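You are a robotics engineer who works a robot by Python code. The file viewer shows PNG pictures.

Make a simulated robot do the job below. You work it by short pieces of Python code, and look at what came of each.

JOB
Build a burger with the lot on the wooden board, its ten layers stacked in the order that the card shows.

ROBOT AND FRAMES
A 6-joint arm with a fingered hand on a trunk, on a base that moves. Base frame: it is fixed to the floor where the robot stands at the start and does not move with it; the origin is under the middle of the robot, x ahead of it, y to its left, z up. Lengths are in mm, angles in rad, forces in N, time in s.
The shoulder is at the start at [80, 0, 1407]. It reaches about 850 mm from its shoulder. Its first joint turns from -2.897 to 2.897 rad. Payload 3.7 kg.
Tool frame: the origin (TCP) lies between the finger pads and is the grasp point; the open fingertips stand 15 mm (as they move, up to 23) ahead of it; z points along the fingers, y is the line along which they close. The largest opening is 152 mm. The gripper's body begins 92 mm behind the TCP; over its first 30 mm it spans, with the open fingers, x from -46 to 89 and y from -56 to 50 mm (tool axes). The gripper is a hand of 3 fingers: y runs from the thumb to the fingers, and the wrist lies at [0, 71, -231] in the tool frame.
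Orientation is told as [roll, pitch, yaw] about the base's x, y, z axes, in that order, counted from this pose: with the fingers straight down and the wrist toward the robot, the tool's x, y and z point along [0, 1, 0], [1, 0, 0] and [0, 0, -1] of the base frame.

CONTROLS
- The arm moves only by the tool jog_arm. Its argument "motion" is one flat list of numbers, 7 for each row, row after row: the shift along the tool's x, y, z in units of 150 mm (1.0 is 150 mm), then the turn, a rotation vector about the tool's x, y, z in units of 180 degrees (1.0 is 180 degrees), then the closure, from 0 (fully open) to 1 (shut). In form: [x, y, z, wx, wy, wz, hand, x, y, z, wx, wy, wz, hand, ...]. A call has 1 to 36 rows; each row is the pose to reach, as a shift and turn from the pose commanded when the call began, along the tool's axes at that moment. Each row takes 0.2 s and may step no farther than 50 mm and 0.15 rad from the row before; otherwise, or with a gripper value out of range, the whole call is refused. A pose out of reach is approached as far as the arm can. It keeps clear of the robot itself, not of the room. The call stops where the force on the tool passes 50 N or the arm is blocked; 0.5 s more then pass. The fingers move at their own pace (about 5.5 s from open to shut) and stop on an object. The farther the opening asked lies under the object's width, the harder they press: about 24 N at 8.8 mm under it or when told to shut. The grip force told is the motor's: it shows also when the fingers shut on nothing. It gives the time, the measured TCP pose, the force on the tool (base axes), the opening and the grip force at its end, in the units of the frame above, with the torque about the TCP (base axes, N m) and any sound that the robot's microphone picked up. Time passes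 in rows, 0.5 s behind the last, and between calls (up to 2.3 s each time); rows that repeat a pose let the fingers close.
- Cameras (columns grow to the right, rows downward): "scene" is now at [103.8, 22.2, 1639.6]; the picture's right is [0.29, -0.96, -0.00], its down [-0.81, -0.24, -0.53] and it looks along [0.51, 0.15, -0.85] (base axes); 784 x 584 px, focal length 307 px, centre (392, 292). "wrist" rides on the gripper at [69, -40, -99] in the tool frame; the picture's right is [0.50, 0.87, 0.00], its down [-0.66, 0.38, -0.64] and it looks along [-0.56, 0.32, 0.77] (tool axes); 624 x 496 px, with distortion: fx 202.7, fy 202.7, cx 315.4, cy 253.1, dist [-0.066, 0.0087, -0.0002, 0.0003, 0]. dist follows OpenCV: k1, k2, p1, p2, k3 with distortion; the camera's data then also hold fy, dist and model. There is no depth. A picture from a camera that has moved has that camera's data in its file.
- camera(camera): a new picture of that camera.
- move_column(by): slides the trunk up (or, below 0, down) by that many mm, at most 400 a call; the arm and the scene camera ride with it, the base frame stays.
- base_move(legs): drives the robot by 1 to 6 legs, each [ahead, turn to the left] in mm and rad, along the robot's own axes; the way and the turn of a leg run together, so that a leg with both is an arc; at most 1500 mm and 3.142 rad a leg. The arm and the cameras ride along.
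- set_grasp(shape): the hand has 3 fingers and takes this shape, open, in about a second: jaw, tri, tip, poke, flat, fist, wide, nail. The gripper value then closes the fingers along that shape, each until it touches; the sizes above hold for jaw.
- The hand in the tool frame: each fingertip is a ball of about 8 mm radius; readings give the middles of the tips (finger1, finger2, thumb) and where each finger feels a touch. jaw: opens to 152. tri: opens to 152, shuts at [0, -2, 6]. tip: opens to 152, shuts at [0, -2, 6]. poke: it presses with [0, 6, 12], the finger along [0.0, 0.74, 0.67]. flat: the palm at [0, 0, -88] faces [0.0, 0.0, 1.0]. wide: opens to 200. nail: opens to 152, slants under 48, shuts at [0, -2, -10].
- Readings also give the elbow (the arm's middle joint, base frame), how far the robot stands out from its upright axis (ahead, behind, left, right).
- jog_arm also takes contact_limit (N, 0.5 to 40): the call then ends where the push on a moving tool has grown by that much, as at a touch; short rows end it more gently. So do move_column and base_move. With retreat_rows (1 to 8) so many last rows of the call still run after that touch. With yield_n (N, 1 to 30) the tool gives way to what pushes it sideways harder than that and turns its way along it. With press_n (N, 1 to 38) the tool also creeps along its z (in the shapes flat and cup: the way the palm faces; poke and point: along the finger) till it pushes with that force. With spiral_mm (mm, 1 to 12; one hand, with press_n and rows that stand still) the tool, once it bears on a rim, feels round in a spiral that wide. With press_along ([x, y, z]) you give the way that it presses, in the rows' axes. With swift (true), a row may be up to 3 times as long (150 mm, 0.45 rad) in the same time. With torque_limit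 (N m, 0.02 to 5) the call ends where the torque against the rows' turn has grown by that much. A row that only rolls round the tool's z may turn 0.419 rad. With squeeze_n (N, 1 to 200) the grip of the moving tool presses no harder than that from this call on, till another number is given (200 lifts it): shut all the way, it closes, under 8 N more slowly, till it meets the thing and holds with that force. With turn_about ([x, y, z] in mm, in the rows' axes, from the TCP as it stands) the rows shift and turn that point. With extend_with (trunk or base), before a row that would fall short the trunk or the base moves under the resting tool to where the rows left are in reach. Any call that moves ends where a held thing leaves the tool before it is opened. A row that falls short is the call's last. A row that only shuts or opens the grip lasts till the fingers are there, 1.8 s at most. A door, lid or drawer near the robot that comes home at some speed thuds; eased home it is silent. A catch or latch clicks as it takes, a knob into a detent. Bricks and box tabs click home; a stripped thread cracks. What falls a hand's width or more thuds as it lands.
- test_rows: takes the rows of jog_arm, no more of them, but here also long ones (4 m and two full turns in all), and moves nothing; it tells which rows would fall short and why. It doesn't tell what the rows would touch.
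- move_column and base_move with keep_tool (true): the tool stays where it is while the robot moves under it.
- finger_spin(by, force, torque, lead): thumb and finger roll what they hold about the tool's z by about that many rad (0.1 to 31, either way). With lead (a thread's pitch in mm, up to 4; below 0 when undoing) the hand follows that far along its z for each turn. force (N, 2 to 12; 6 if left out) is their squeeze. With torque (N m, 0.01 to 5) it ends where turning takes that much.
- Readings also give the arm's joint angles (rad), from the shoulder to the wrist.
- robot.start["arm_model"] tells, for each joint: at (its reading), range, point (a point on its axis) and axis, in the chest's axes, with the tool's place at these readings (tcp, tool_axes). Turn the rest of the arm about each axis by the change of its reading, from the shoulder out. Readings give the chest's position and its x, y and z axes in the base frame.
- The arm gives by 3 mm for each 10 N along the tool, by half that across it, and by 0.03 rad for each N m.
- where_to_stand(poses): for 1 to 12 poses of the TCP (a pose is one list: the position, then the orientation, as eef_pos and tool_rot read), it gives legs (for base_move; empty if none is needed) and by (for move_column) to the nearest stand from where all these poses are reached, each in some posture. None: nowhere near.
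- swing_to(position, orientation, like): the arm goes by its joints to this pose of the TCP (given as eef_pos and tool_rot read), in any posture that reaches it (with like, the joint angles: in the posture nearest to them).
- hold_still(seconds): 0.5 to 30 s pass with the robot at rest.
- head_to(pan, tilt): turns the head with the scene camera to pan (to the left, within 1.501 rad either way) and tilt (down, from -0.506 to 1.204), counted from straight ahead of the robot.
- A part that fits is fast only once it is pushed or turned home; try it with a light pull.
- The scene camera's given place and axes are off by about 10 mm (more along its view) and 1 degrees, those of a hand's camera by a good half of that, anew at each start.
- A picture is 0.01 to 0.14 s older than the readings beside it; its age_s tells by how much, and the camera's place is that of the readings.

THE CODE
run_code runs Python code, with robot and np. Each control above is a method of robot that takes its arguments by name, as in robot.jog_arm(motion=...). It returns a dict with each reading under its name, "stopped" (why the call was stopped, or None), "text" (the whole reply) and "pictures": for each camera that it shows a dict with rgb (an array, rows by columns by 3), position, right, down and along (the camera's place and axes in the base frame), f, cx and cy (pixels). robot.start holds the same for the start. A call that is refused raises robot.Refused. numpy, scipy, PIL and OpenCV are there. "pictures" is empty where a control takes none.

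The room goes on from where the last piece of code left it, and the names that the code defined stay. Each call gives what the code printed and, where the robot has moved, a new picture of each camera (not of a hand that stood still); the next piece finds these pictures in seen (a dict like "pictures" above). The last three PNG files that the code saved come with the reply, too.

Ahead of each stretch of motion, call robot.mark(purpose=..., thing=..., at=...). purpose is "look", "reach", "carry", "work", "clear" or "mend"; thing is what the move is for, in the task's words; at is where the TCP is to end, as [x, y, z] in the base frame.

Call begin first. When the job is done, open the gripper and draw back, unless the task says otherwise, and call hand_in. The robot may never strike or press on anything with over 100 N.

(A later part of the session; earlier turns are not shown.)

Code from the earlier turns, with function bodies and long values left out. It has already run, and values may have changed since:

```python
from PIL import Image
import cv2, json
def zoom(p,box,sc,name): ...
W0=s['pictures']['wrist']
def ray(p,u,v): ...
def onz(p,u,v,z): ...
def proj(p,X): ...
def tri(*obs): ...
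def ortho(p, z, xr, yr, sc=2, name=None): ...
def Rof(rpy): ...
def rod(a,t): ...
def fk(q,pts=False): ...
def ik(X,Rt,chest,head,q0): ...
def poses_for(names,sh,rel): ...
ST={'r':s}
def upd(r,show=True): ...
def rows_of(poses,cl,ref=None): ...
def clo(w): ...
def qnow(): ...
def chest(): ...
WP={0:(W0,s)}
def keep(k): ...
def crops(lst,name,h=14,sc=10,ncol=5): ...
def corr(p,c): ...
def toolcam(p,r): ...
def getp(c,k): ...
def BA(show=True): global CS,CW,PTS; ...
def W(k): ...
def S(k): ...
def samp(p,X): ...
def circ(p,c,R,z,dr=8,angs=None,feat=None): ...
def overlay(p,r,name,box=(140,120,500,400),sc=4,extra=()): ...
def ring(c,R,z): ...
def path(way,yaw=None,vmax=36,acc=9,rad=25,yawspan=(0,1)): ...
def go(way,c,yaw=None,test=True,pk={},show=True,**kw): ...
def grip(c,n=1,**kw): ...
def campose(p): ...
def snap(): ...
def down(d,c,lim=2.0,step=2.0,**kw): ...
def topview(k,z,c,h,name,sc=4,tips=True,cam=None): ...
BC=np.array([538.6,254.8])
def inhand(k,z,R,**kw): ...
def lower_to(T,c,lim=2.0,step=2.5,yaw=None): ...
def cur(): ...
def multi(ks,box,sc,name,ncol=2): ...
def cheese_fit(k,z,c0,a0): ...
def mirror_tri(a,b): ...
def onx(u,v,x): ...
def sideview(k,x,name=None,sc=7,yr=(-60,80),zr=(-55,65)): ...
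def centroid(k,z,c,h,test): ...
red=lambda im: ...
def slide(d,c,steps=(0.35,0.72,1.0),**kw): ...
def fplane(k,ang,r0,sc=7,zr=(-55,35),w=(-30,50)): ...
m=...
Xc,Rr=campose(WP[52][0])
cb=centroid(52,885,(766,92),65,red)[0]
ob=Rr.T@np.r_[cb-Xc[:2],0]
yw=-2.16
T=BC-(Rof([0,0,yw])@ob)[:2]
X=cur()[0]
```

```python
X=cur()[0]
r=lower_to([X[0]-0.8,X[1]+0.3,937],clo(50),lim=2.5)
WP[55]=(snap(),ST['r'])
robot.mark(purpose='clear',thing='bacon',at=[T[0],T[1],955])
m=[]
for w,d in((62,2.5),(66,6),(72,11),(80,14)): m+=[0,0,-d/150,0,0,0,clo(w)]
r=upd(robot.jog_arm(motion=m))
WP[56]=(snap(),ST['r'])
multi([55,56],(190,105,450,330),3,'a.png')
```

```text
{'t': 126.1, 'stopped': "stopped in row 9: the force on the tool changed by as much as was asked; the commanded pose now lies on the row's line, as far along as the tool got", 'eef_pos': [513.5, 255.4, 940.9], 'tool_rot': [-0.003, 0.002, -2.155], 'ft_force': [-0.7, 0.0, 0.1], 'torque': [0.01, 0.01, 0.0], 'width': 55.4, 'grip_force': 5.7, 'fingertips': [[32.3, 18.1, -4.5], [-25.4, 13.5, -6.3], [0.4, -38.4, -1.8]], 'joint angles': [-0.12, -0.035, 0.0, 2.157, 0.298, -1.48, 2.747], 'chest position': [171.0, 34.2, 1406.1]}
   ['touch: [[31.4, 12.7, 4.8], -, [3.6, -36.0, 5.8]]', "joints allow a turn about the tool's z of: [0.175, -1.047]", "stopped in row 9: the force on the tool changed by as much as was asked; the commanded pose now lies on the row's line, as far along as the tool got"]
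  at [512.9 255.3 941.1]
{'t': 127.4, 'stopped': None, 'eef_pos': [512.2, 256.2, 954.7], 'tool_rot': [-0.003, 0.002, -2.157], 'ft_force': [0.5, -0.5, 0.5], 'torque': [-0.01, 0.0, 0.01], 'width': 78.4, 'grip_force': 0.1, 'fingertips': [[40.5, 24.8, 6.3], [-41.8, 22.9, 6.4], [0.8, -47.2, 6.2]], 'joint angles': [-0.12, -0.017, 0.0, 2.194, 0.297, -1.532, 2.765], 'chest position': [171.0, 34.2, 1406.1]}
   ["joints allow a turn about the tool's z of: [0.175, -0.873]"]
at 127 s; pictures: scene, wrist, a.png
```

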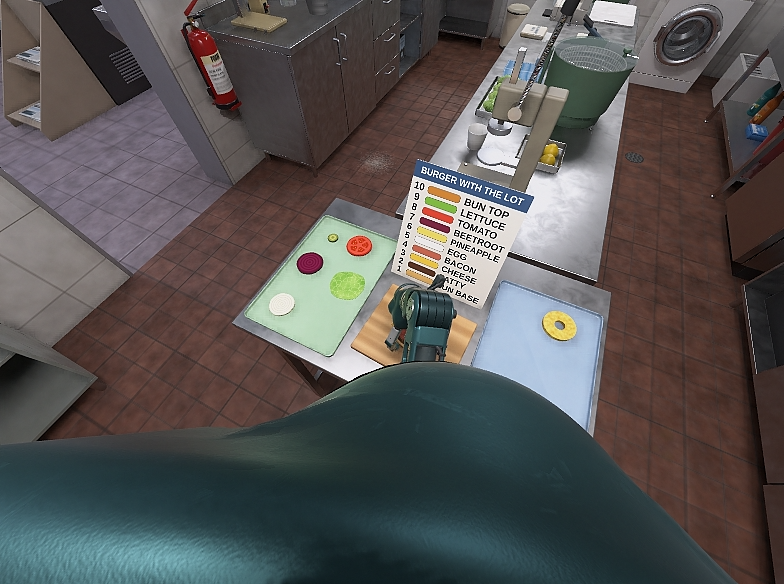

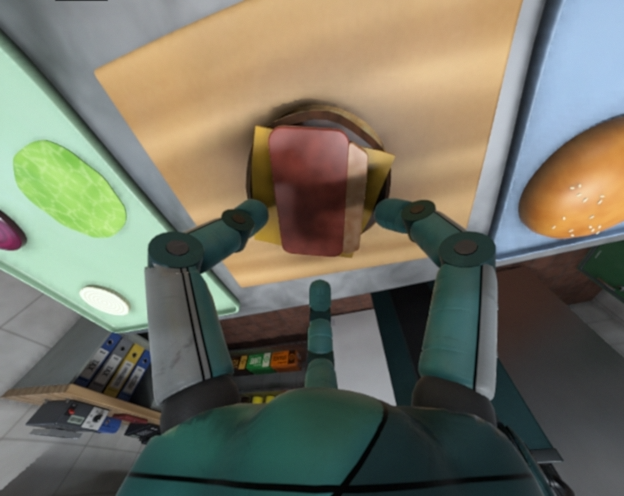

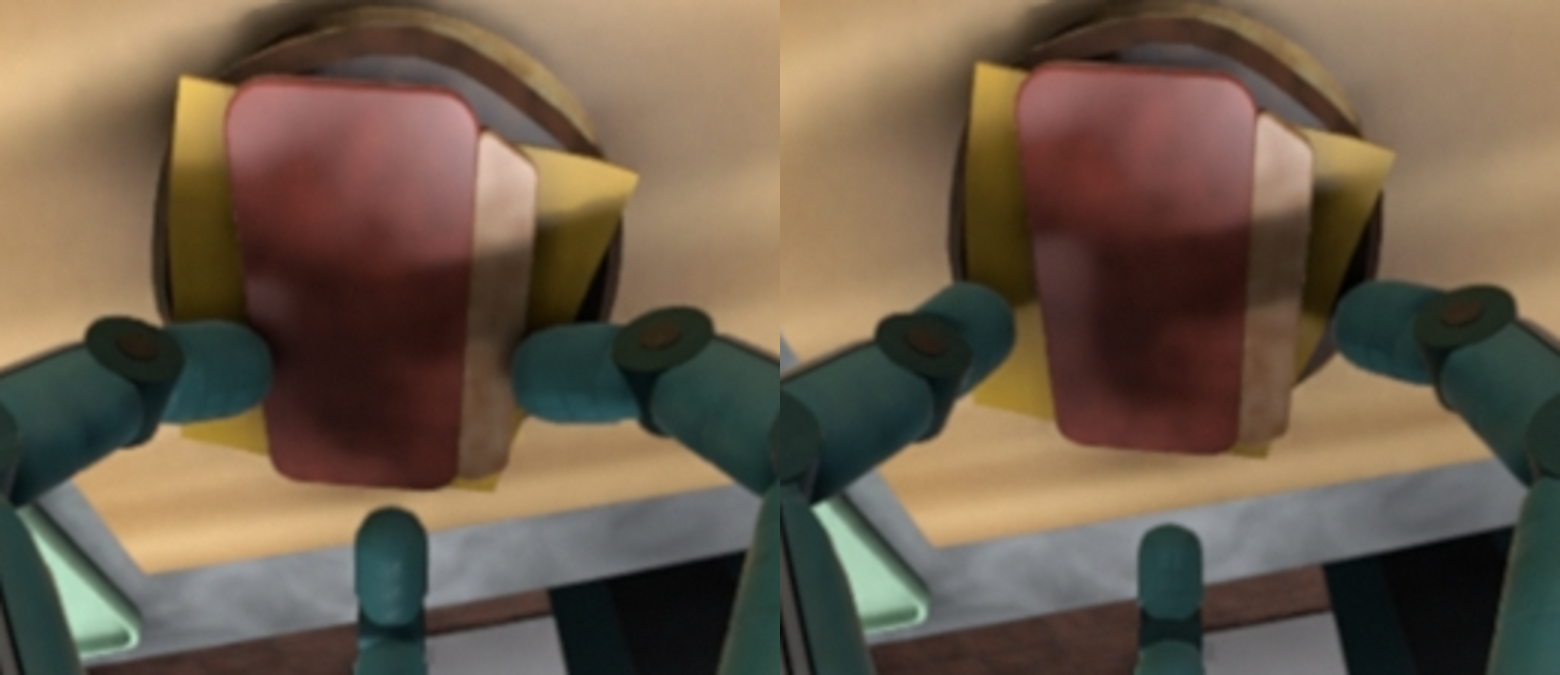

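```python
EG=np.array([555.4,-115.])
def vview(k,c,zc,hw=65,hh=40,sc=6):
    # picture rectified on the upright plane through c that faces the camera
    p=W(k);d=np.r_[c,0]-np.r_[p['position'][:2],0];L=np.linalg.norm(d);d/=L;t=np.array([d[1],-d[0],0])
    ss=np.arange(-hw,hw,1/sc);zs=np.arange(zc+hh,zc-hh,-1/sc);Z,Sg=np.meshgrid(zs,ss,indexing='ij')
    X=np.r_[c,0]+Sg.ravel()[:,None]*t+Z.ravel()[:,None]*np.array([0,0,1.])
    uv=(proj(p,X)-0.5).astype(np.float32)
    im=cv2.remap(np.ascontiguousarray(p['rgb']),uv[:,0].reshape(Z.shape),uv[:,1].reshape(Z.shape),cv2.INTER_CUBIC)
    cv2.putText(im,'%s el %.0f'%(k,np.degrees(np.arctan2(p['position'][2]-zc,L))),(5,18),0,0.6,(255,0,0),2)
    cv2.drawMarker(im,(hw*sc,hh*sc),(255,0,255),cv2.MARKER_CROSS,60,1)
    return im
Image.fromarray(np.vstack([np.hstack([vview(k,EG,885,hh=50) for k in kk]) for kk in((27,38),(10,3))])).save('a.png')
for z in(880,883,886,889):
    print(z,[circ(W(k),EG,47,z,dr=7,feat=lambda v:v[:,0]-v[:,2]) for k in(0,1,2,27)])
zoom(W0,(280,115,440,265),7,'b.png')
```

```text
880 [(array([ 559.4, -118.1,   49.9]), 0.42), (array([ 556. , -110.6,   48.8]), 0.51), (array([ 548.9, -117.2,   50.2]), 0.65), (array([ 548.8, -114.7,   42.4]), 1.98)]
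883 [(array([ 558.1, -117.2,   48.9]), 0.42), (array([ 555.4, -112.2,   48.1]), 0.48), (array([ 550.2, -115.4,   50.2]), 0.88), (array([ 552.4, -121.1,   49.6]), 0.56)]
886 [(array([ 556.8, -116.2,   47.8]), 0.44), (array([ 554.9, -113.9,   47.5]), 0.48), (array([ 552.3, -113.4,   50. ]), 0.97), (array([ 554.3, -119. ,   51.4]), 0.85)]
889 [(array([ 555.5, -115.2,   46.8]), 0.47), (array([ 554.3, -115.6,   46.9]), 0.49), (array([ 554.8, -111.7,   49.2]), 1.04), (array([ 555.7, -114.1,   51.7]), 1.31)]
at 127 s; pictures: a.png, b.png
```

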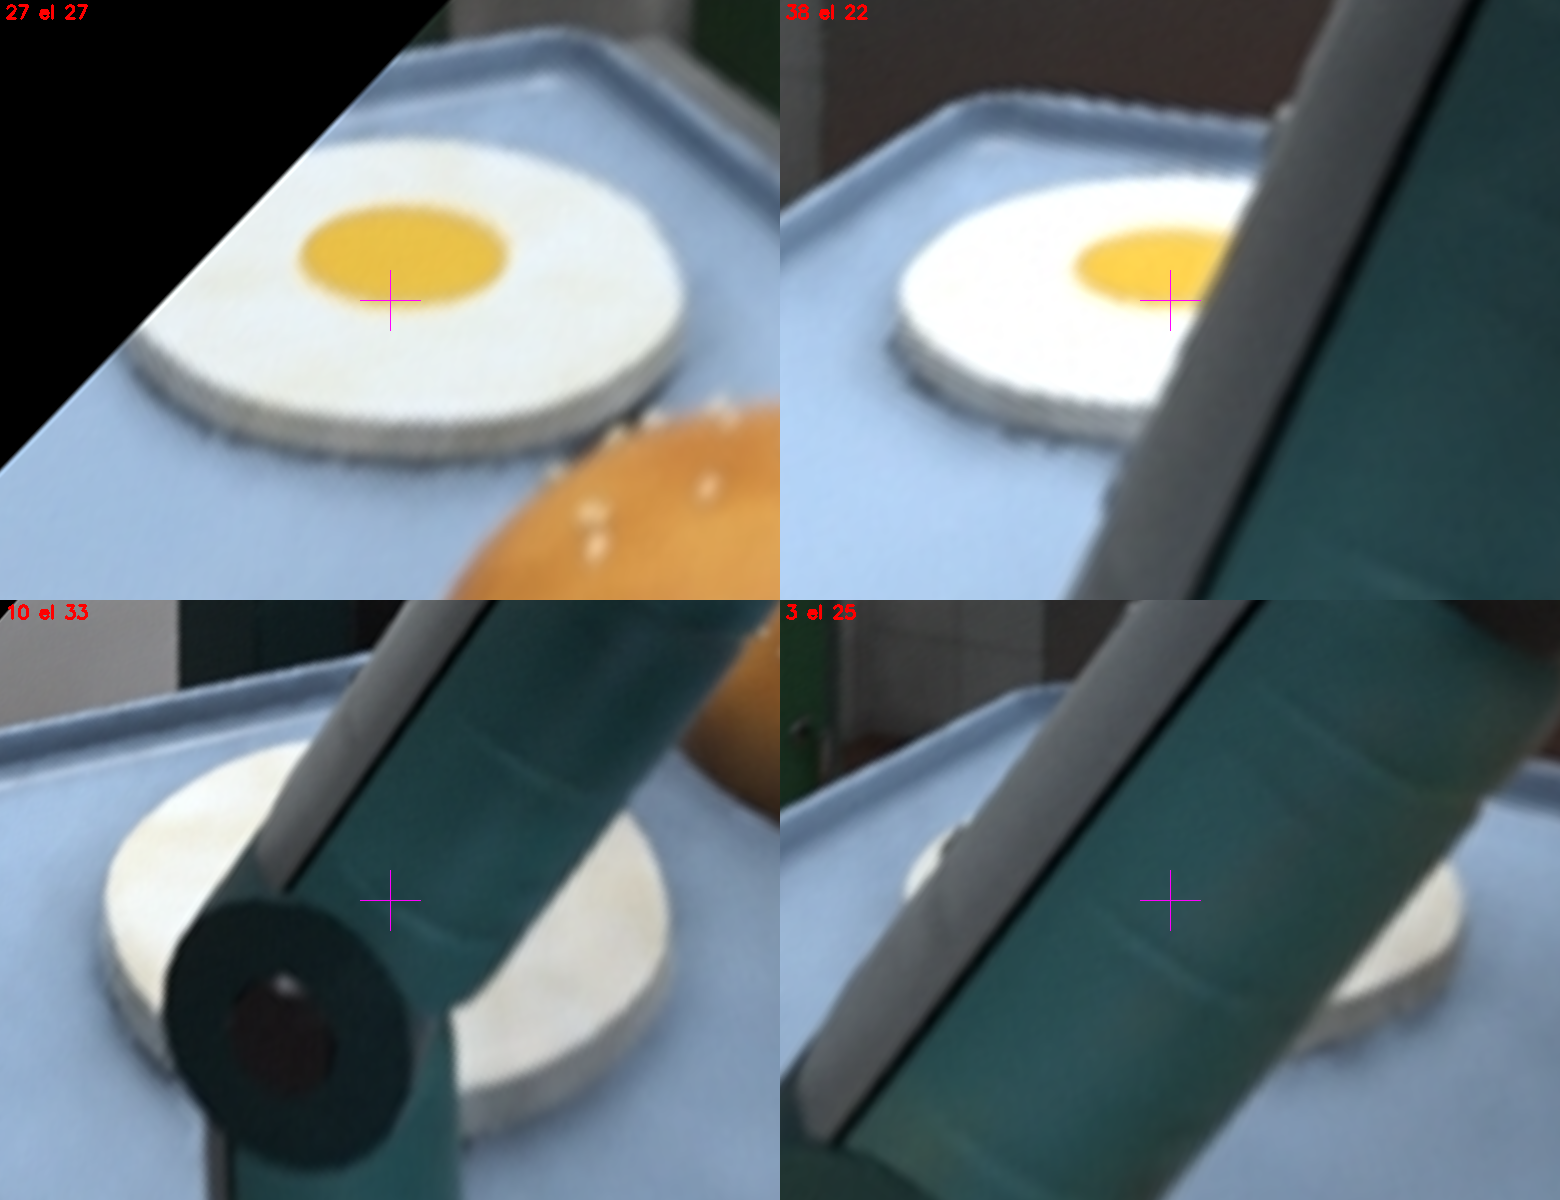

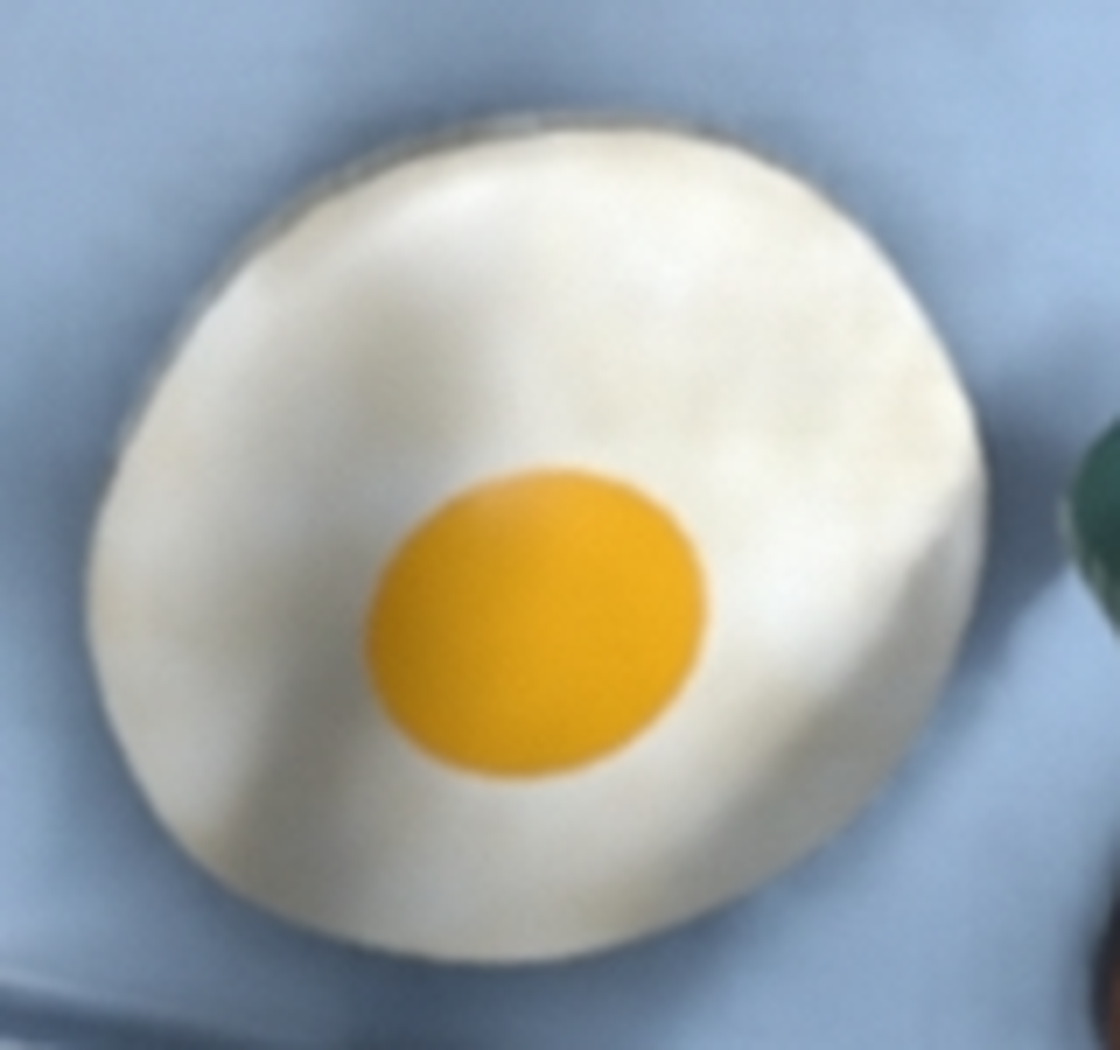

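```python
EG=np.array([555.,-115.3])
robot.mark(purpose='reach',thing='egg',at=[*EG,900])
X=cur()[0]
P=path([[X[0],X[1],980],[*EG,972],[*EG,912]],yaw=-2.88,vmax=36,acc=8,rad=35)
cl=[clo(80) if i<2 else clo(106) for i,p in enumerate(P)]
m=rows_of(P,cl);tt=robot.test_rows(motion=m)['text'];assert tt.startswith('every'),tt
r=upd(robot.jog_arm(motion=m,squeeze_n=3.5))
WP[57]=(snap(),ST['r']);wf=lambda v:(v[:,0]-v[:,2])/(v.sum(1)+1)
print(campose(WP[57][0])[0],circ(W(57),EG,47,888,dr=7,feat=wf))
topview(57,888,EG,100,'a.png');
```

```text
{'t': 131.1, 'stopped': None, 'eef_pos': [555.7, -117.2, 911.3], 'tool_rot': [-0.003, 0.001, -2.882], 'ft_force': [0.6, 0.1, -0.3], 'torque': [0.01, 0.05, -0.01], 'width': 103.5, 'grip_force': 0.0, 'fingertips': [[53.6, 31.9, 6.5], [-53.5, 30.8, 7.1], [0.0, -60.7, 5.6]], 'joint angles': [1.086, 0.077, 0.0, 1.909, 0.55, -1.538, 2.304], 'chest position': [171.1, 34.0, 1406.1]}
   ["joints allow a turn about the tool's z of: [0.524, -0.698]"]
[ 555.12115562 -117.75523477  912.45102008] (array([ 553.2, -115.9,   47.2]), 0.52)
at 131 s; pictures: scene, wrist, a.png
```

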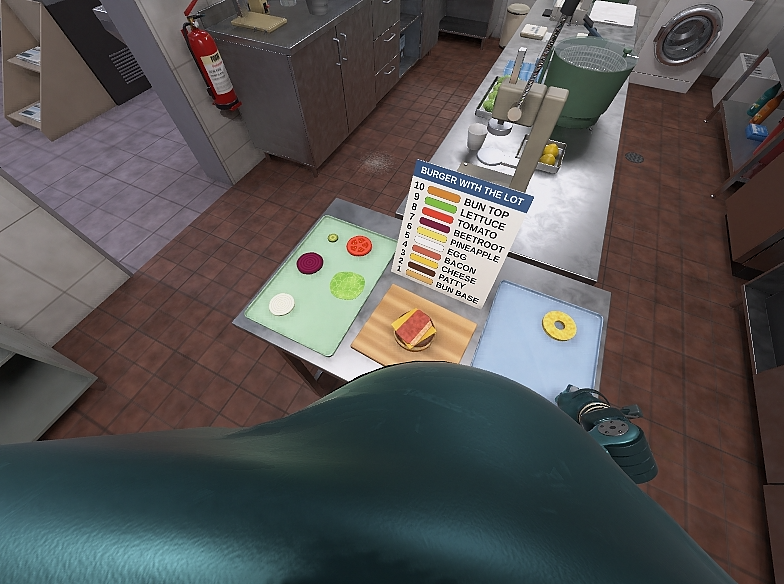

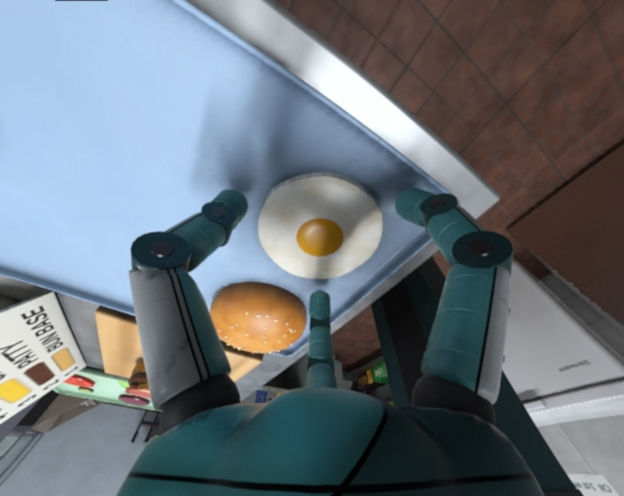

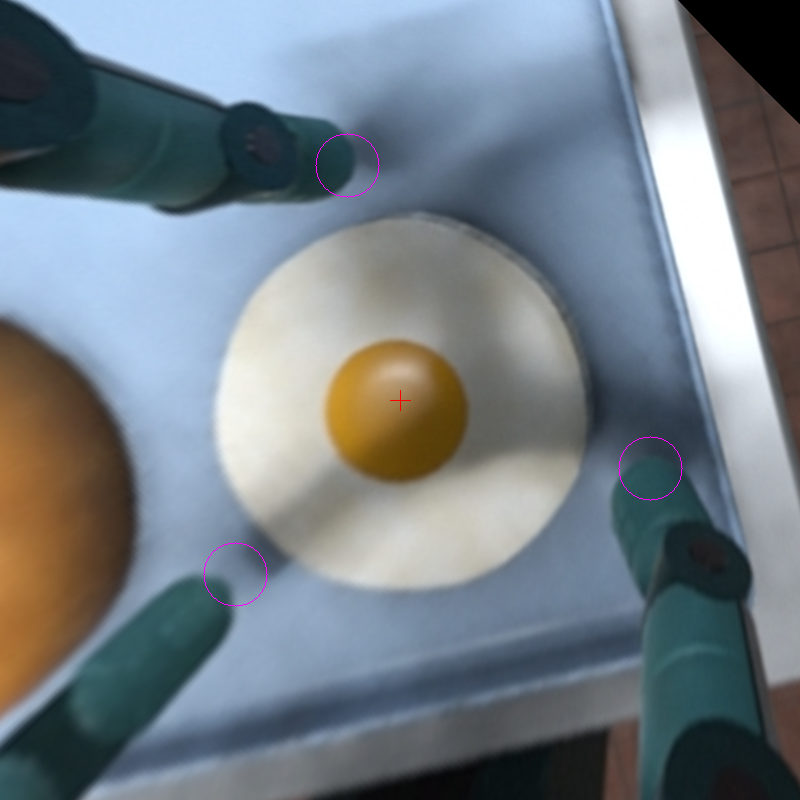

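```python
def settle(d,w,zend=897,tilt=-0.006):
    X,R=cur();Rt=Rof([0,tilt,ST['r']['tool_rot'][2]]);d=np.array(d,float)
    zs=list(np.arange(X[2]-3.5,903,-3.5))+list(np.arange(902,zend-0.1,-1.7))
    P=[(np.r_[X[:2]+d*min(1,(i+1)/2),z],Rt) for i,z in enumerate(zs)]
    r=upd(robot.jog_arm(motion=rows_of(P,clo(w)),contact_limit=2));print('  at',cur()[0].round(1));return r
settle([-1.9,2.2],103)
m=[]
for w in(98,94,90,76,76): m+=[0,0,0,0,0,0,clo(w)]
r=upd(robot.jog_arm(motion=m,press_n=2.5,squeeze_n=4));print(cur()[0])
WP[58]=(snap(),ST['r'])
```

```text
{'t': 132.8, 'stopped': "stopped in row 6: the force on the tool changed by as much as was asked; the commanded pose now lies on the row's line, as far along as the tool got", 'eef_pos': [553.4, -113.3, 899.6], 'tool_rot': [0.002, -0.008, -2.882], 'ft_force': [-0.4, 0.5, 0.2], 'torque': [0.05, 0.01, -0.01], 'width': 104.9, 'grip_force': 0.0, 'fingertips': [[52.0, 29.8, 5.6], [-52.1, 29.9, 5.8], [0.3, -59.4, 6.1]], 'joint angles': [1.075, 0.061, 0.0, 1.883, 0.539, -1.501, 2.288], 'chest position': [171.1, 34.0, 1406.1]}
   ['touch: [-, [-57.3, 27.5, 15.8], -]', "joints allow a turn about the tool's z of: [0.524, -0.873]", "stopped in row 6: the force on the tool changed by as much as was asked; the commanded pose now lies on the row's line, as far along as the tool got"]
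  at [ 554.  -115.   899.3]
{'t': 134.6, 'stopped': None, 'eef_pos': [553.6, -112.8, 899.3], 'tool_rot': [0.004, -0.01, -2.882], 'ft_force': [-0.4, 0.5, 2.7], 'torque': [-0.05, 0.06, 0.04], 'width': 86.0, 'grip_force': 4.3, 'fingertips': [[43.9, 24.9, 5.7], [-43.7, 26.0, 5.8], [0.0, -52.5, 6.0]], 'joint angles': [1.072, 0.061, 0.0, 1.881, 0.536, -1.499, 2.29], 'chest position': [170.8, 34.2, 1406.1]}
   ['mean force: [-0.21, -0.2, 2.26]', 'touch: [[41.1, 22.7, 10.1], [-42.4, 23.1, 10.2], [1.0, -44.2, 7.0]]', "joints allow a turn about the tool's z of: [0.524, -0.873]"]
[ 554.35149266 -113.73796016  900.17656931]
at 135 s; pictures: scene, wrist
```

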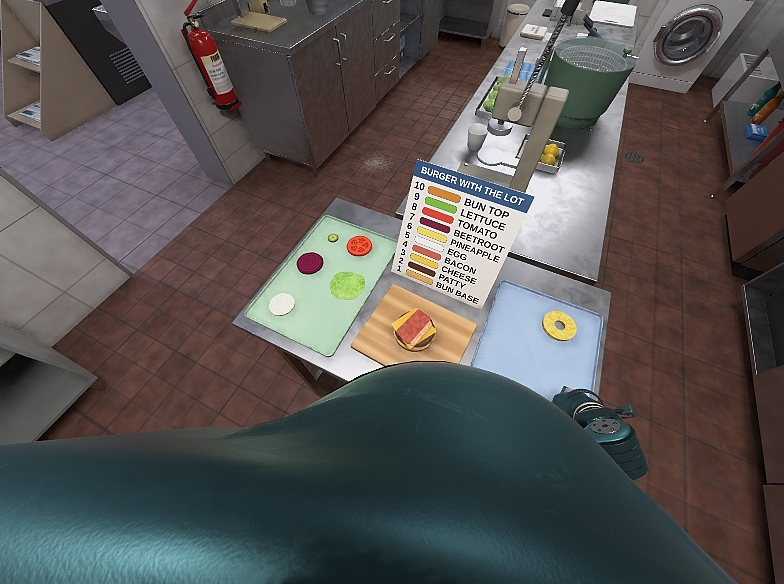

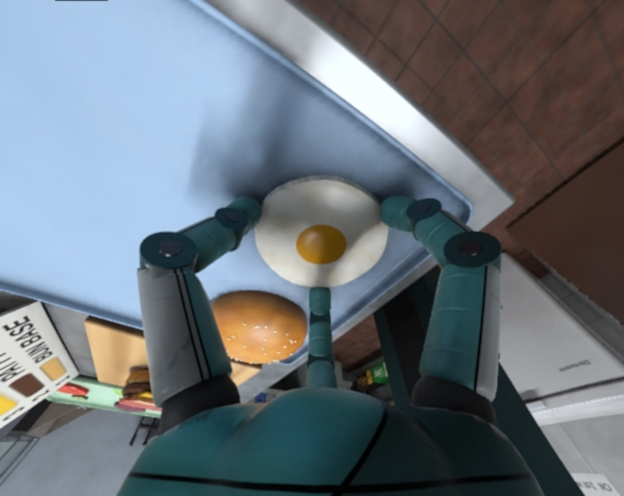

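```python
oe=inhand(58,888,47,dr=6,feat=wf);print(oe)
yw=-2.15;T=BC-(Rof([0,0,yw])@oe)[:2]
robot.mark(purpose='carry',thing='egg',at=[T[0],T[1],953])
def lift(c,ds=(2,6,12,18)):
    X,R=cur();Rt=Rof([0,0,ST['r']['tool_rot'][2]])
    return upd(robot.jog_arm(motion=rows_of([(X+[0,0,d],Rt) for d in ds],c)))
r=lift(clo(76))
assert r['stopped'] is None and r['grip_force']>2.5 and r['width']>82
X=cur()[0]
r=go([[X[0],X[1],985],[*T,985],[*T,962]],clo(76),yaw=yw,pk=dict(vmax=32,acc=6,rad=35))
WP[59]=(snap(),ST['r']);print(campose(WP[59][0])[0],T,circ(W(59),BC,50,923.3,dr=5,angs=np.arange(-60,50,3)))
multi([58,59],(190,105,450,330),3,'a.png')
```

```text
circle [ 554.  -114.3   47.5] 0.74 tcp [ 554.9 -114.4  900.8]
[-0.28014029  0.80758357  0.00826272]
{'t': 135.8, 'stopped': None, 'eef_pos': [555.3, -111.9, 918.1], 'tool_rot': [-0.001, 0.001, -2.882], 'ft_force': [-0.1, 0.5, -0.8], 'torque': [-0.03, 0.02, -0.02], 'width': 84.3, 'grip_force': 4.1, 'fingertips': [[42.9, 25.0, 6.1], [-44.3, 24.4, 5.7], [0.1, -51.4, 5.6]], 'joint angles': [1.075, 0.073, 0.0, 1.937, 0.545, -1.553, 2.323], 'chest position': [171.2, 34.0, 1406.1]}
   ['touch: [[37.0, 22.5, 7.2], [-38.2, 22.8, 7.4], [1.4, -43.9, 7.4]]', "joints allow a turn about the tool's z of: [0.524, -0.698]"]
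{'t': 140.1, 'stopped': None, 'eef_pos': [539.5, 252.6, 961.4], 'tool_rot': [-0.003, -0.004, -2.149], 'ft_force': [0.1, -0.8, -0.9], 'torque': [0.0, 0.02, -0.02], 'width': 83.1, 'grip_force': 3.5, 'fingertips': [[42.1, 24.1, 6.0], [-43.0, 24.6, 5.3], [-0.2, -50.1, 6.1]], 'joint angles': [-0.072, 0.059, 0.0, 2.133, 0.326, -1.569, 2.724], 'chest position': [171.2, 34.4, 1406.1]}
   ['touch: [[35.8, 21.3, 7.3], [-37.2, 22.3, 7.2], [2.1, -43.4, 8.0]]', "joints allow a turn about the tool's z of: [0.175, -0.873]"]
[538.53109285 252.52232751 960.96348444] [539.27648613 255.32252878] (array([544.1, 253.8,  48.5]), 0.17)
at 140 s; pictures: scene, wrist, a.png
```

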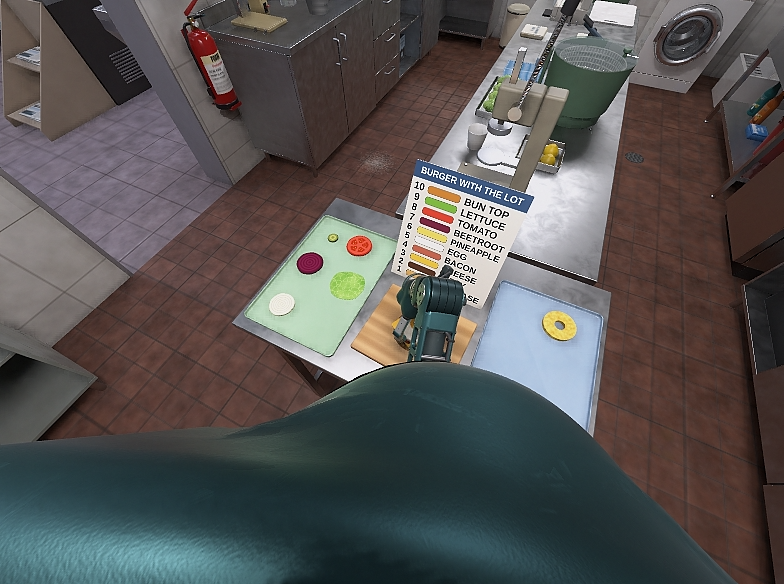

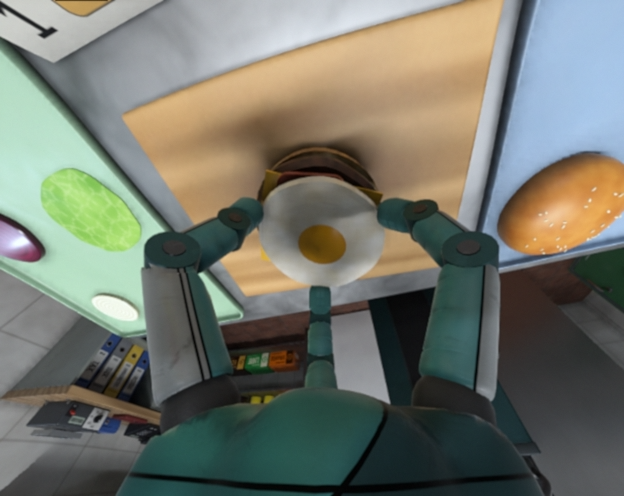

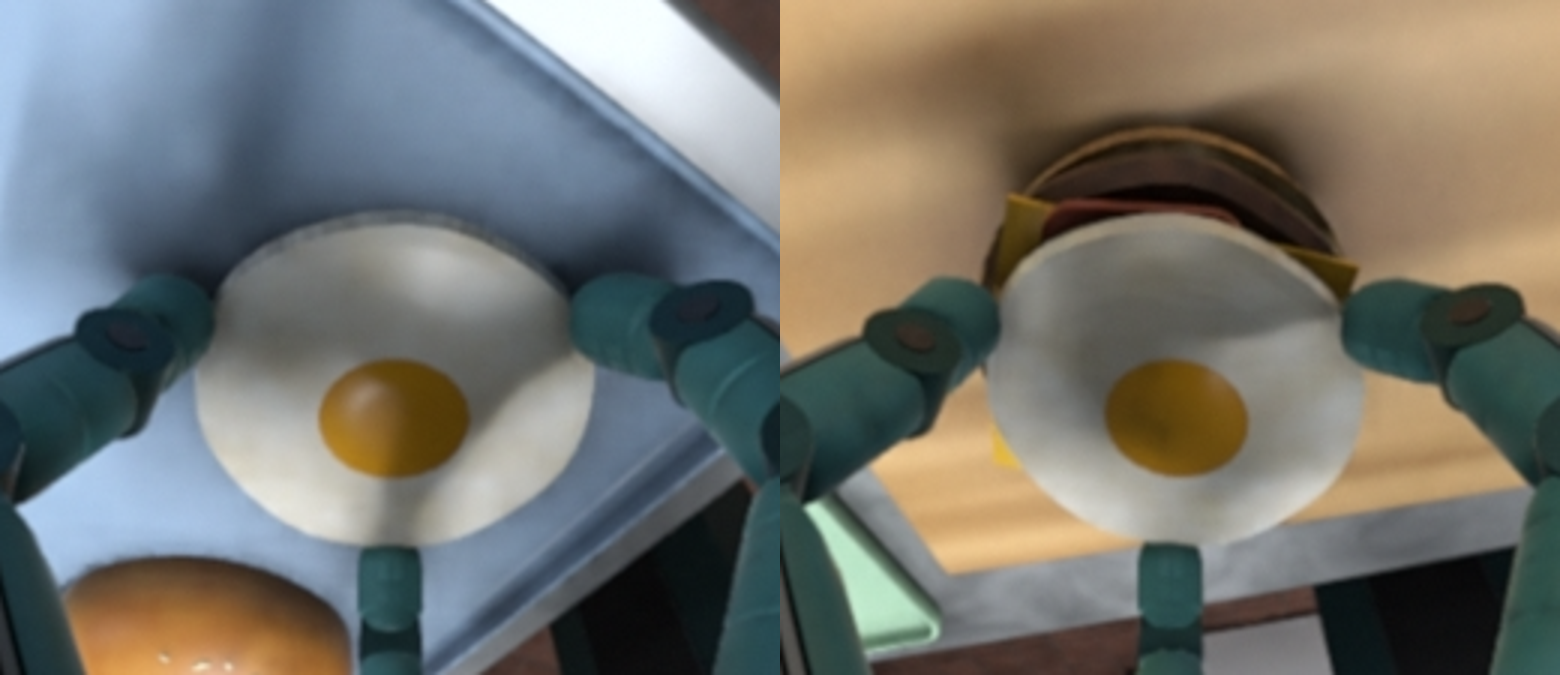

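```python
X=cur()[0]
r=lower_to([X[0]+0.7,X[1]+2.3,949],clo(76))
assert r['stopped']
robot.mark(purpose='clear',thing='egg',at=[BC[0],BC[1],954])
r=upd(robot.jog_arm(motion=[0,0,0,0,0,0,clo(100)]))
WP[60]=(snap(),ST['r'])
assert r['width']>94
PI_=np.array([804,-26.])
robot.mark(purpose='reach',thing='pineapple',at=[*PI_,900])
X=cur()[0]
r=go([[X[0],X[1],1000],[650,70,985],[*PI_,950],[*PI_,916]],clo(100),yaw=-2.7,pk=dict(vmax=36,acc=7,rad=30))
WP[61]=(snap(),ST['r']);print(campose(WP[61][0])[0],[circ(W(61),PI_,42,z,dr=7,feat=wf) for z in(890,893)])
print([circ(S(61),BC,47,z,dr=4) for z in(940,943)],[circ(W(60),BC,47,z,dr=4) for z in(940,943)])
```

```text
{'t': 141.7, 'stopped': "stopped in row 5: the force on the tool changed by as much as was asked; the commanded pose now lies on the row's line, as far along as the tool got", 'eef_pos': [539.7, 256.8, 952.3], 'tool_rot': [-0.001, 0.005, -2.149], 'ft_force': [0.1, 0.4, 0.8], 'torque': [0.0, 0.02, -0.01], 'width': 82.9, 'grip_force': 4.0, 'fingertips': [[42.1, 24.1, 6.0], [-43.0, 24.6, 5.3], [-0.2, -50.1, 6.1]], 'joint angles': [-0.077, 0.044, 0.0, 2.11, 0.326, -1.522, 2.716], 'chest position': [171.0, 34.2, 1406.1]}
   ['touch: [[36.7, 21.2, 7.1], [-36.9, 22.1, 6.8], [1.2, -44.6, 7.8]]', "joints allow a turn about the tool's z of: [0.175, -0.873]", "stopped in row 5: the force on the tool changed by as much as was asked; the commanded pose now lies on the row's line, as far along as the tool got"]
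  at [538.9 256.3 952. ]
{'t': 142.8, 'stopped': None, 'eef_pos': [539.7, 256.7, 952.0], 'tool_rot': [-0.001, 0.005, -2.149], 'ft_force': [-0.5, 0.4, 0.4], 'torque': [0.0, 0.0, 0.01], 'width': 97.9, 'grip_force': 0.0, 'fingertips': [[49.7, 29.6, 6.2], [-49.4, 28.7, 6.4], [0.3, -58.2, 6.3]], 'joint angles': [-0.079, 0.044, 0.0, 2.11, 0.325, -1.52, 2.716], 'chest position': [171.0, 34.2, 1406.1]}
   ['mean force: [-0.16, 0.01, 0.34]', "joints allow a turn about the tool's z of: [0.175, -0.873]"]
{'t': 146.9, 'stopped': None, 'eef_pos': [804.5, -25.8, 916.1], 'tool_rot': [0.004, -0.001, -2.699], 'ft_force': [0.1, 0.4, 0.5], 'torque': [0.0, 0.0, -0.01], 'width': 98.0, 'grip_force': 0.0, 'fingertips': [[49.7, 29.6, 6.2], [-49.4, 28.7, 6.4], [0.3, -58.2, 6.3]], 'joint angles': [0.635, 0.703, 0.0, 0.92, 0.468, -1.093, 2.358], 'chest position': [170.7, 33.2, 1407.2]}
   ["joints allow a turn about the tool's z of: [0.349, -0.524]"]
[804.22715219 -27.61745868 917.79364039] [(array([802.6, -25.5,  42.7]), 0.25), (array([804.4, -26.7,  41.7]), 0.29)]
Traceback (most recent call last):
  File "code78", line 14, in <module>
    print([circ(S(61),BC,47,z,dr=4) for z in(940,943)],[circ(W(60),BC,47,z,dr=4) for z in(940,943)])
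                ~^^^^
  File "code13", line 62, in S
    def S(k): return corr(SP[k],CS)
                          ~~^^^
KeyError: 61
at 147 s; pictures: scene, wrist
```

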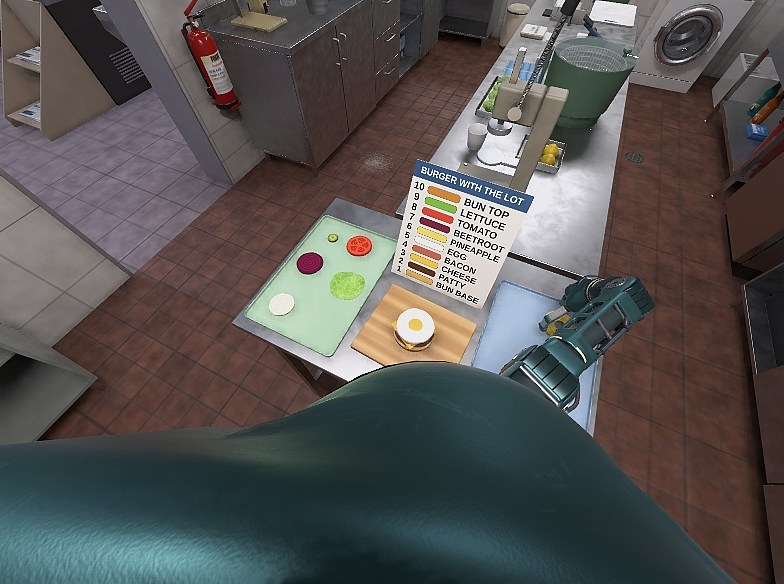

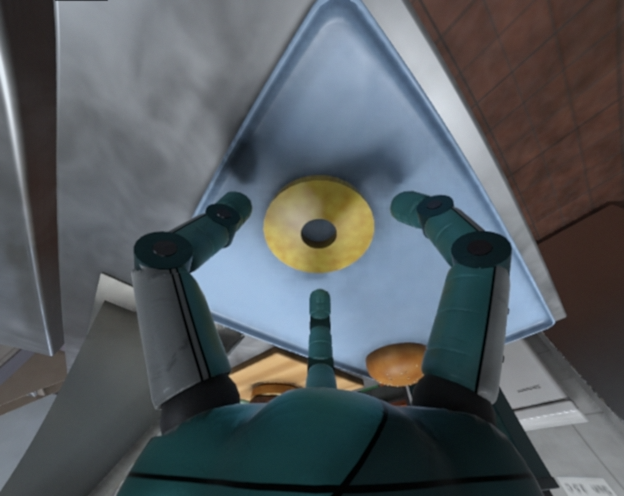

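```python
keep(61)
print([circ(S(61),BC,47,z,dr=4) for z in(940,)],[circ(W(60),BC,47,z,dr=4) for z in(940,)])
X=cur()[0]
slide([-0.3,1.2,901.3-X[2]],clo(92),steps=(0.25,0.55,0.85,1))
r=grip(clo(70),2,squeeze_n=4);print(cur()[0]);zp=cur()[0][2]
WP[62]=(snap(),ST['r'])
assert r['grip_force']>3
op=inhand(62,892.5,42,dr=6,feat=wf);print(op)
yw=-2.15;T=BC-(Rof([0,0,yw])@op)[:2]
robot.mark(purpose='carry',thing='pineapple',at=[T[0],T[1],964])
X=cur()[0]
r=go([[X[0],X[1],945],[650,75,985],[*T,1000],[*T,975]],clo(70),yaw=yw,pk=dict(vmax=32,acc=5,rad=30))
WP[63]=(snap(),ST['r']);print(campose(WP[63][0])[0],T)
multi([62,63],(190,105,450,330),3,'a.png')
```

```text
[(array([539.9, 255.1,  47. ]), 0.46)] [(array([538.1, 255.5,  47.5]), 0.6)]
{'t': 148.0, 'stopped': None, 'eef_pos': [805.4, -26.6, 901.6], 'tool_rot': [0.004, -0.001, -2.699], 'ft_force': [0.1, 0.4, 0.2], 'torque': [0.02, 0.01, 0.03], 'width': 90.9, 'grip_force': 0.1, 'fingertips': [[47.0, 26.8, 5.7], [-45.6, 26.4, 5.5], [-0.3, -54.0, 6.2]], 'joint angles': [0.634, 0.712, 0.0, 0.843, 0.485, -1.031, 2.323], 'chest position': [170.6, 33.3, 1407.2]}
   ["joints allow a turn about the tool's z of: [0.349, -0.524]"]
{'t': 149.2, 'stopped': None, 'eef_pos': [805.1, -26.8, 901.6], 'tool_rot': [0.004, -0.001, -2.699], 'ft_force': [0.0, -0.3, -0.4], 'torque': [0.0, 0.0, 0.01], 'width': 73.0, 'grip_force': 3.8, 'fingertips': [[39.6, 22.7, 6.0], [-40.9, 22.9, 6.0], [0.8, -45.4, 6.5]], 'joint angles': [0.634, 0.71, 0.0, 0.845, 0.485, -1.033, 2.323], 'chest position': [170.5, 33.3, 1407.2]}
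   ['mean force: [0.01, -0.18, 0.05]', 'touch: [[32.2, 21.0, 6.9], [-35.3, 21.2, 6.7], [-1.8, -38.3, 6.6]]', "joints allow a turn about the tool's z of: [0.349, -0.524]"]
[804.17092668 -26.35104959 901.08209675]
circle [803.2 -28.7  41.4] 0.5 tcp [803.6 -26.1 900.7]
[2.24344272 1.45041637 0.00850136]
{'t': 153.7, 'stopped': None, 'eef_pos': [538.1, 259.6, 974.5], 'tool_rot': [0.002, 0.0, -2.157], 'ft_force': [0.7, 1.0, 0.2], 'torque': [0.0, -0.04, -0.01], 'width': 73.6, 'grip_force': 3.9, 'fingertips': [[39.6, 22.7, 6.0], [-39.7, 23.2, 6.0], [0.8, -45.4, 6.5]], 'joint angles': [-0.093, 0.079, 0.0, 2.164, 0.309, -1.606, 2.759], 'chest position': [170.4, 33.5, 1407.2]}
   ['touch: [[32.6, 19.4, 8.2], [-35.2, 21.3, 6.7], [-1.6, -39.1, 7.3]]', "joints allow a turn about the tool's z of: [0.175, -0.873]"]
[537.84732635 258.32667171 974.88137594] [537.51636202 257.24181728]
at 154 s; pictures: scene, wrist, a.png
```

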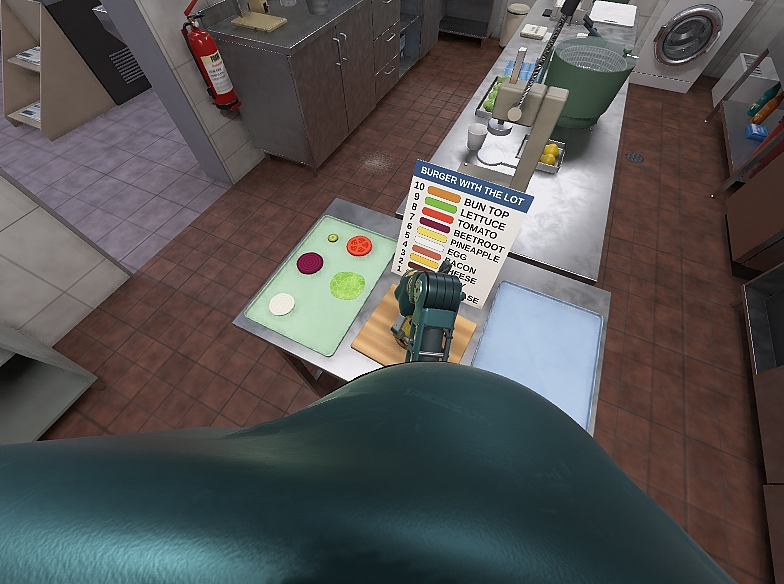

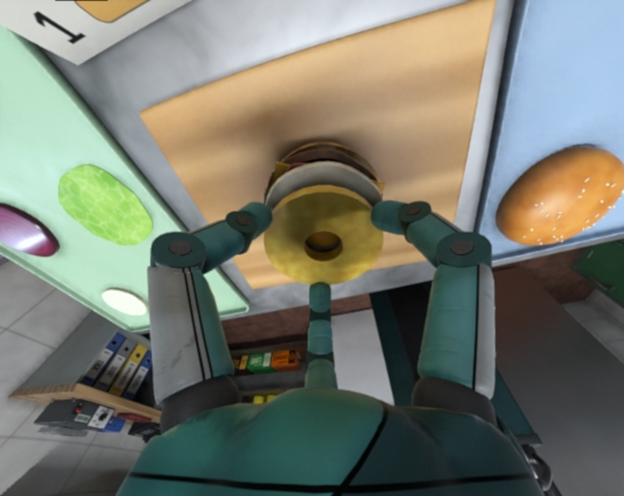

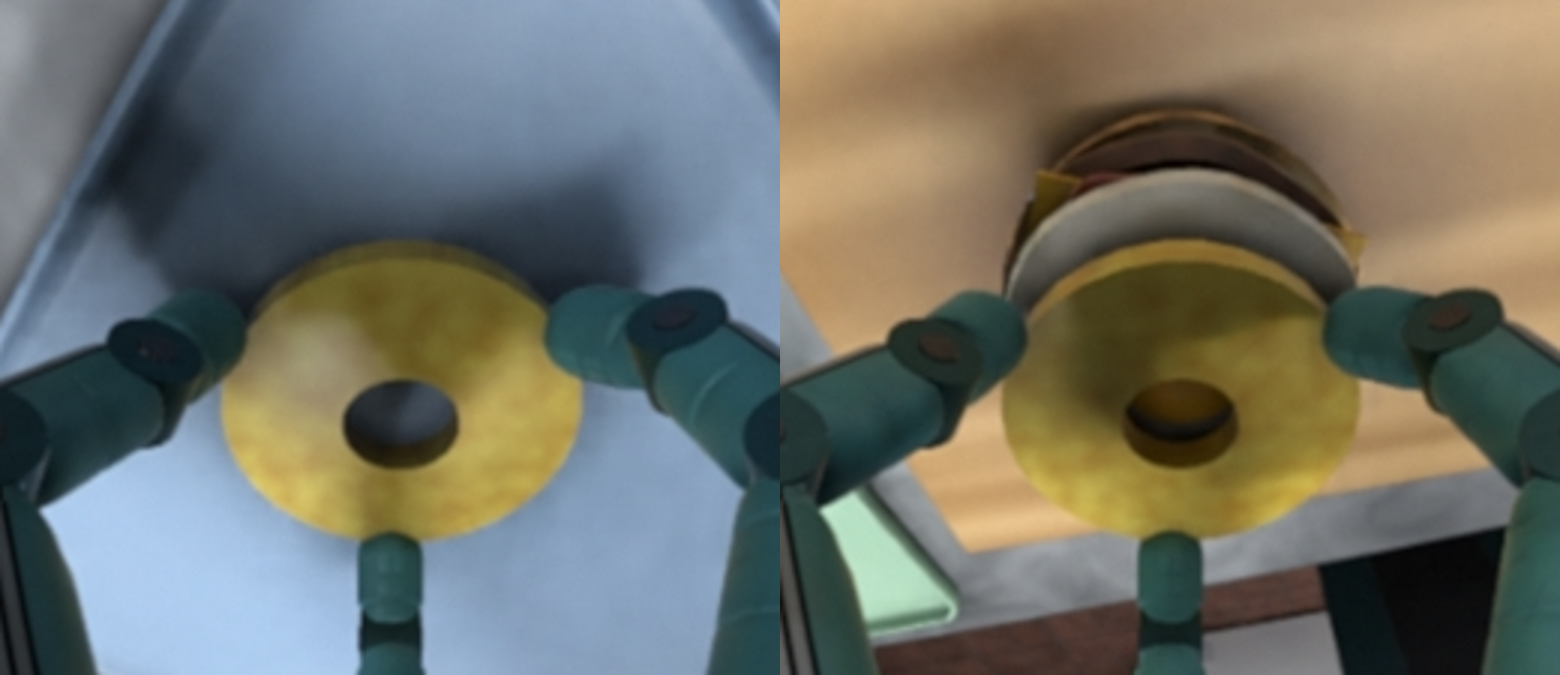

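```python
X=cur()[0]
r=lower_to([X[0]-0.3,X[1]-1.0,957],clo(70))
assert r['stopped']
robot.mark(purpose='clear',thing='pineapple',at=[BC[0],BC[1],1005])
r=upd(robot.jog_arm(motion=[0,0,0,0,0,0,clo(96)]))
WP[64]=(snap(),ST['r']);print(campose(WP[64][0])[0],[circ(W(64),BC,42,z,dr=4) for z in(952,955)])
assert r['width']>88
X=cur()[0]
r=go([[X[0],X[1],1005]],clo(96),yaw=-2.26,pk=dict(vmax=16,acc=6,yawspan=(0.3,1)))
for c_,h_ in(((171,34),0.8),((171,34),1.25),((190,93),1.25),((210,153),1.25)):
    print(ik(cur()[0],Rof([0,0,-2.26]),np.r_[c_,1407],h_,qnow()))
for n,(p_,z,y_) in dict(beet=((529,645),900,-1.6),tom=((672,572),900,-1.9),let=((545,503),900,-1.8),top=((520,12),900,-3.2),b=(BC,1035,-2.55)).items():
    a=np.arctan2(p_[1]-229,p_[0]-235);print(n,ik([*p_,z],Rof([0,0,y_]),np.r_[210,153,1407],1.25,np.array([1.25-a,0.3,1.6,0.4,-1.4,2.5])))
```

```text
{'t': 155.6, 'stopped': "stopped in row 7: the force on the tool changed by as much as was asked; the commanded pose now lies on the row's line, as far along as the tool got", 'eef_pos': [537.9, 258.6, 964.6], 'tool_rot': [0.0, 0.0, -2.157], 'ft_force': [0.5, 0.4, 0.7], 'torque': [0.04, 0.04, -0.01], 'width': 72.7, 'grip_force': 4.0, 'fingertips': [[39.6, 22.7, 6.0], [-39.7, 23.2, 6.0], [0.1, -44.3, 5.7]], 'joint angles': [-0.091, 0.061, 0.0, 2.143, 0.311, -1.567, 2.747], 'chest position': [170.4, 33.4, 1407.2]}
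   ['touch: [[33.2, 20.4, 7.4], [-34.8, 21.3, 7.8], [-2.0, -37.7, 6.6]]', "joints allow a turn about the tool's z of: [0.175, -0.873]", "stopped in row 7: the force on the tool changed by as much as was asked; the commanded pose now lies on the row's line, as far along as the tool got"]
  at [537.7 257.2 965.3]
{'t': 156.9, 'stopped': None, 'eef_pos': [537.8, 258.6, 964.2], 'tool_rot': [0.002, 0.0, -2.157], 'ft_force': [-0.3, 0.7, -0.3], 'torque': [0.03, -0.03, -0.02], 'width': 96.0, 'grip_force': 0.1, 'fingertips': [[48.7, 28.1, 6.0], [-48.2, 28.0, 5.9], [0.6, -55.5, 5.7]], 'joint angles': [-0.091, 0.059, 0.0, 2.143, 0.311, -1.566, 2.747], 'chest position': [170.4, 33.4, 1407.2]}
   ['mean force: [0.15, 0.12, 0.43]', "joints allow a turn about the tool's z of: [0.175, -0.873]"]
[537.57175221 256.22408822 965.37133239] [(array([537.9, 255.5,  43.1]), 1.41), (array([534.8, 253.6,  42. ]), 0.21)]
{'t': 158.3, 'stopped': None, 'eef_pos': [538.5, 258.1, 1004.0], 'tool_rot': [0.001, 0.005, -2.255], 'ft_force': [-0.5, 0.7, 0.0], 'torque': [-0.01, 0.0, 0.03], 'width': 96.0, 'grip_force': 0.1, 'fingertips': [[48.7, 28.1, 6.0], [-48.2, 28.0, 5.9], [0.6, -55.5, 5.7]], 'joint angles': [-0.112, 0.12, 0.0, 2.246, 0.243, -1.695, 2.876], 'chest position': [170.5, 33.4, 1407.2]}
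   ["joints allow a turn about the tool's z of: [0.0, -0.873]"]
(array([ 0.40416395,  0.13235739,  2.23221762,  0.308327  , -1.71912635,
        2.80431496]), np.float64(2.0507653210195755e-13))
(array([ 0.94701408,  0.18834556,  2.15245538,  0.36332364, -1.71845214,
        2.73351832]), np.float64(1.4629530832434442e-13))
(array([ 1.12914164,  0.11006213,  2.2626217 ,  0.47240275, -1.79977766,
        2.62700238]), np.float64(3.301446052643874e-13))
(array([ 1.35172859,  0.05670606,  2.33242034,  0.599036  , -1.89223355,
        2.49876267]), np.float64(1.9331433233239172e-13))
beet (array([ 0.38068589,  0.47838106,  1.26443627,  0.44440141, -1.19797115,
        2.42236775]), np.float64(2.977460657738689e-11))
tom (array([ 0.6617023 ,  0.65159253,  0.95188081,  0.4632197 , -1.06443764,
        2.37369239]), np.float64(1.7677838105324353e-13))
let (array([ 0.64023407,  0.19147948,  1.70993133,  0.4542192 , -1.36588679,
        2.43992628]), np.float64(2.4407481481582894e-13))
top (array([ 2.03187947,  0.03063234,  1.91608336,  0.44616667, -1.40331649,
        2.46713766]), np.float64(2.64438468113951e-13))
b (array([ 1.30513387,  0.09388359,  2.44033884,  0.42383952, -1.91398025,
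        2.76782392]), np.float64(1.8492813895712334e-13))
at 158 s; pictures: scene, wrist
```

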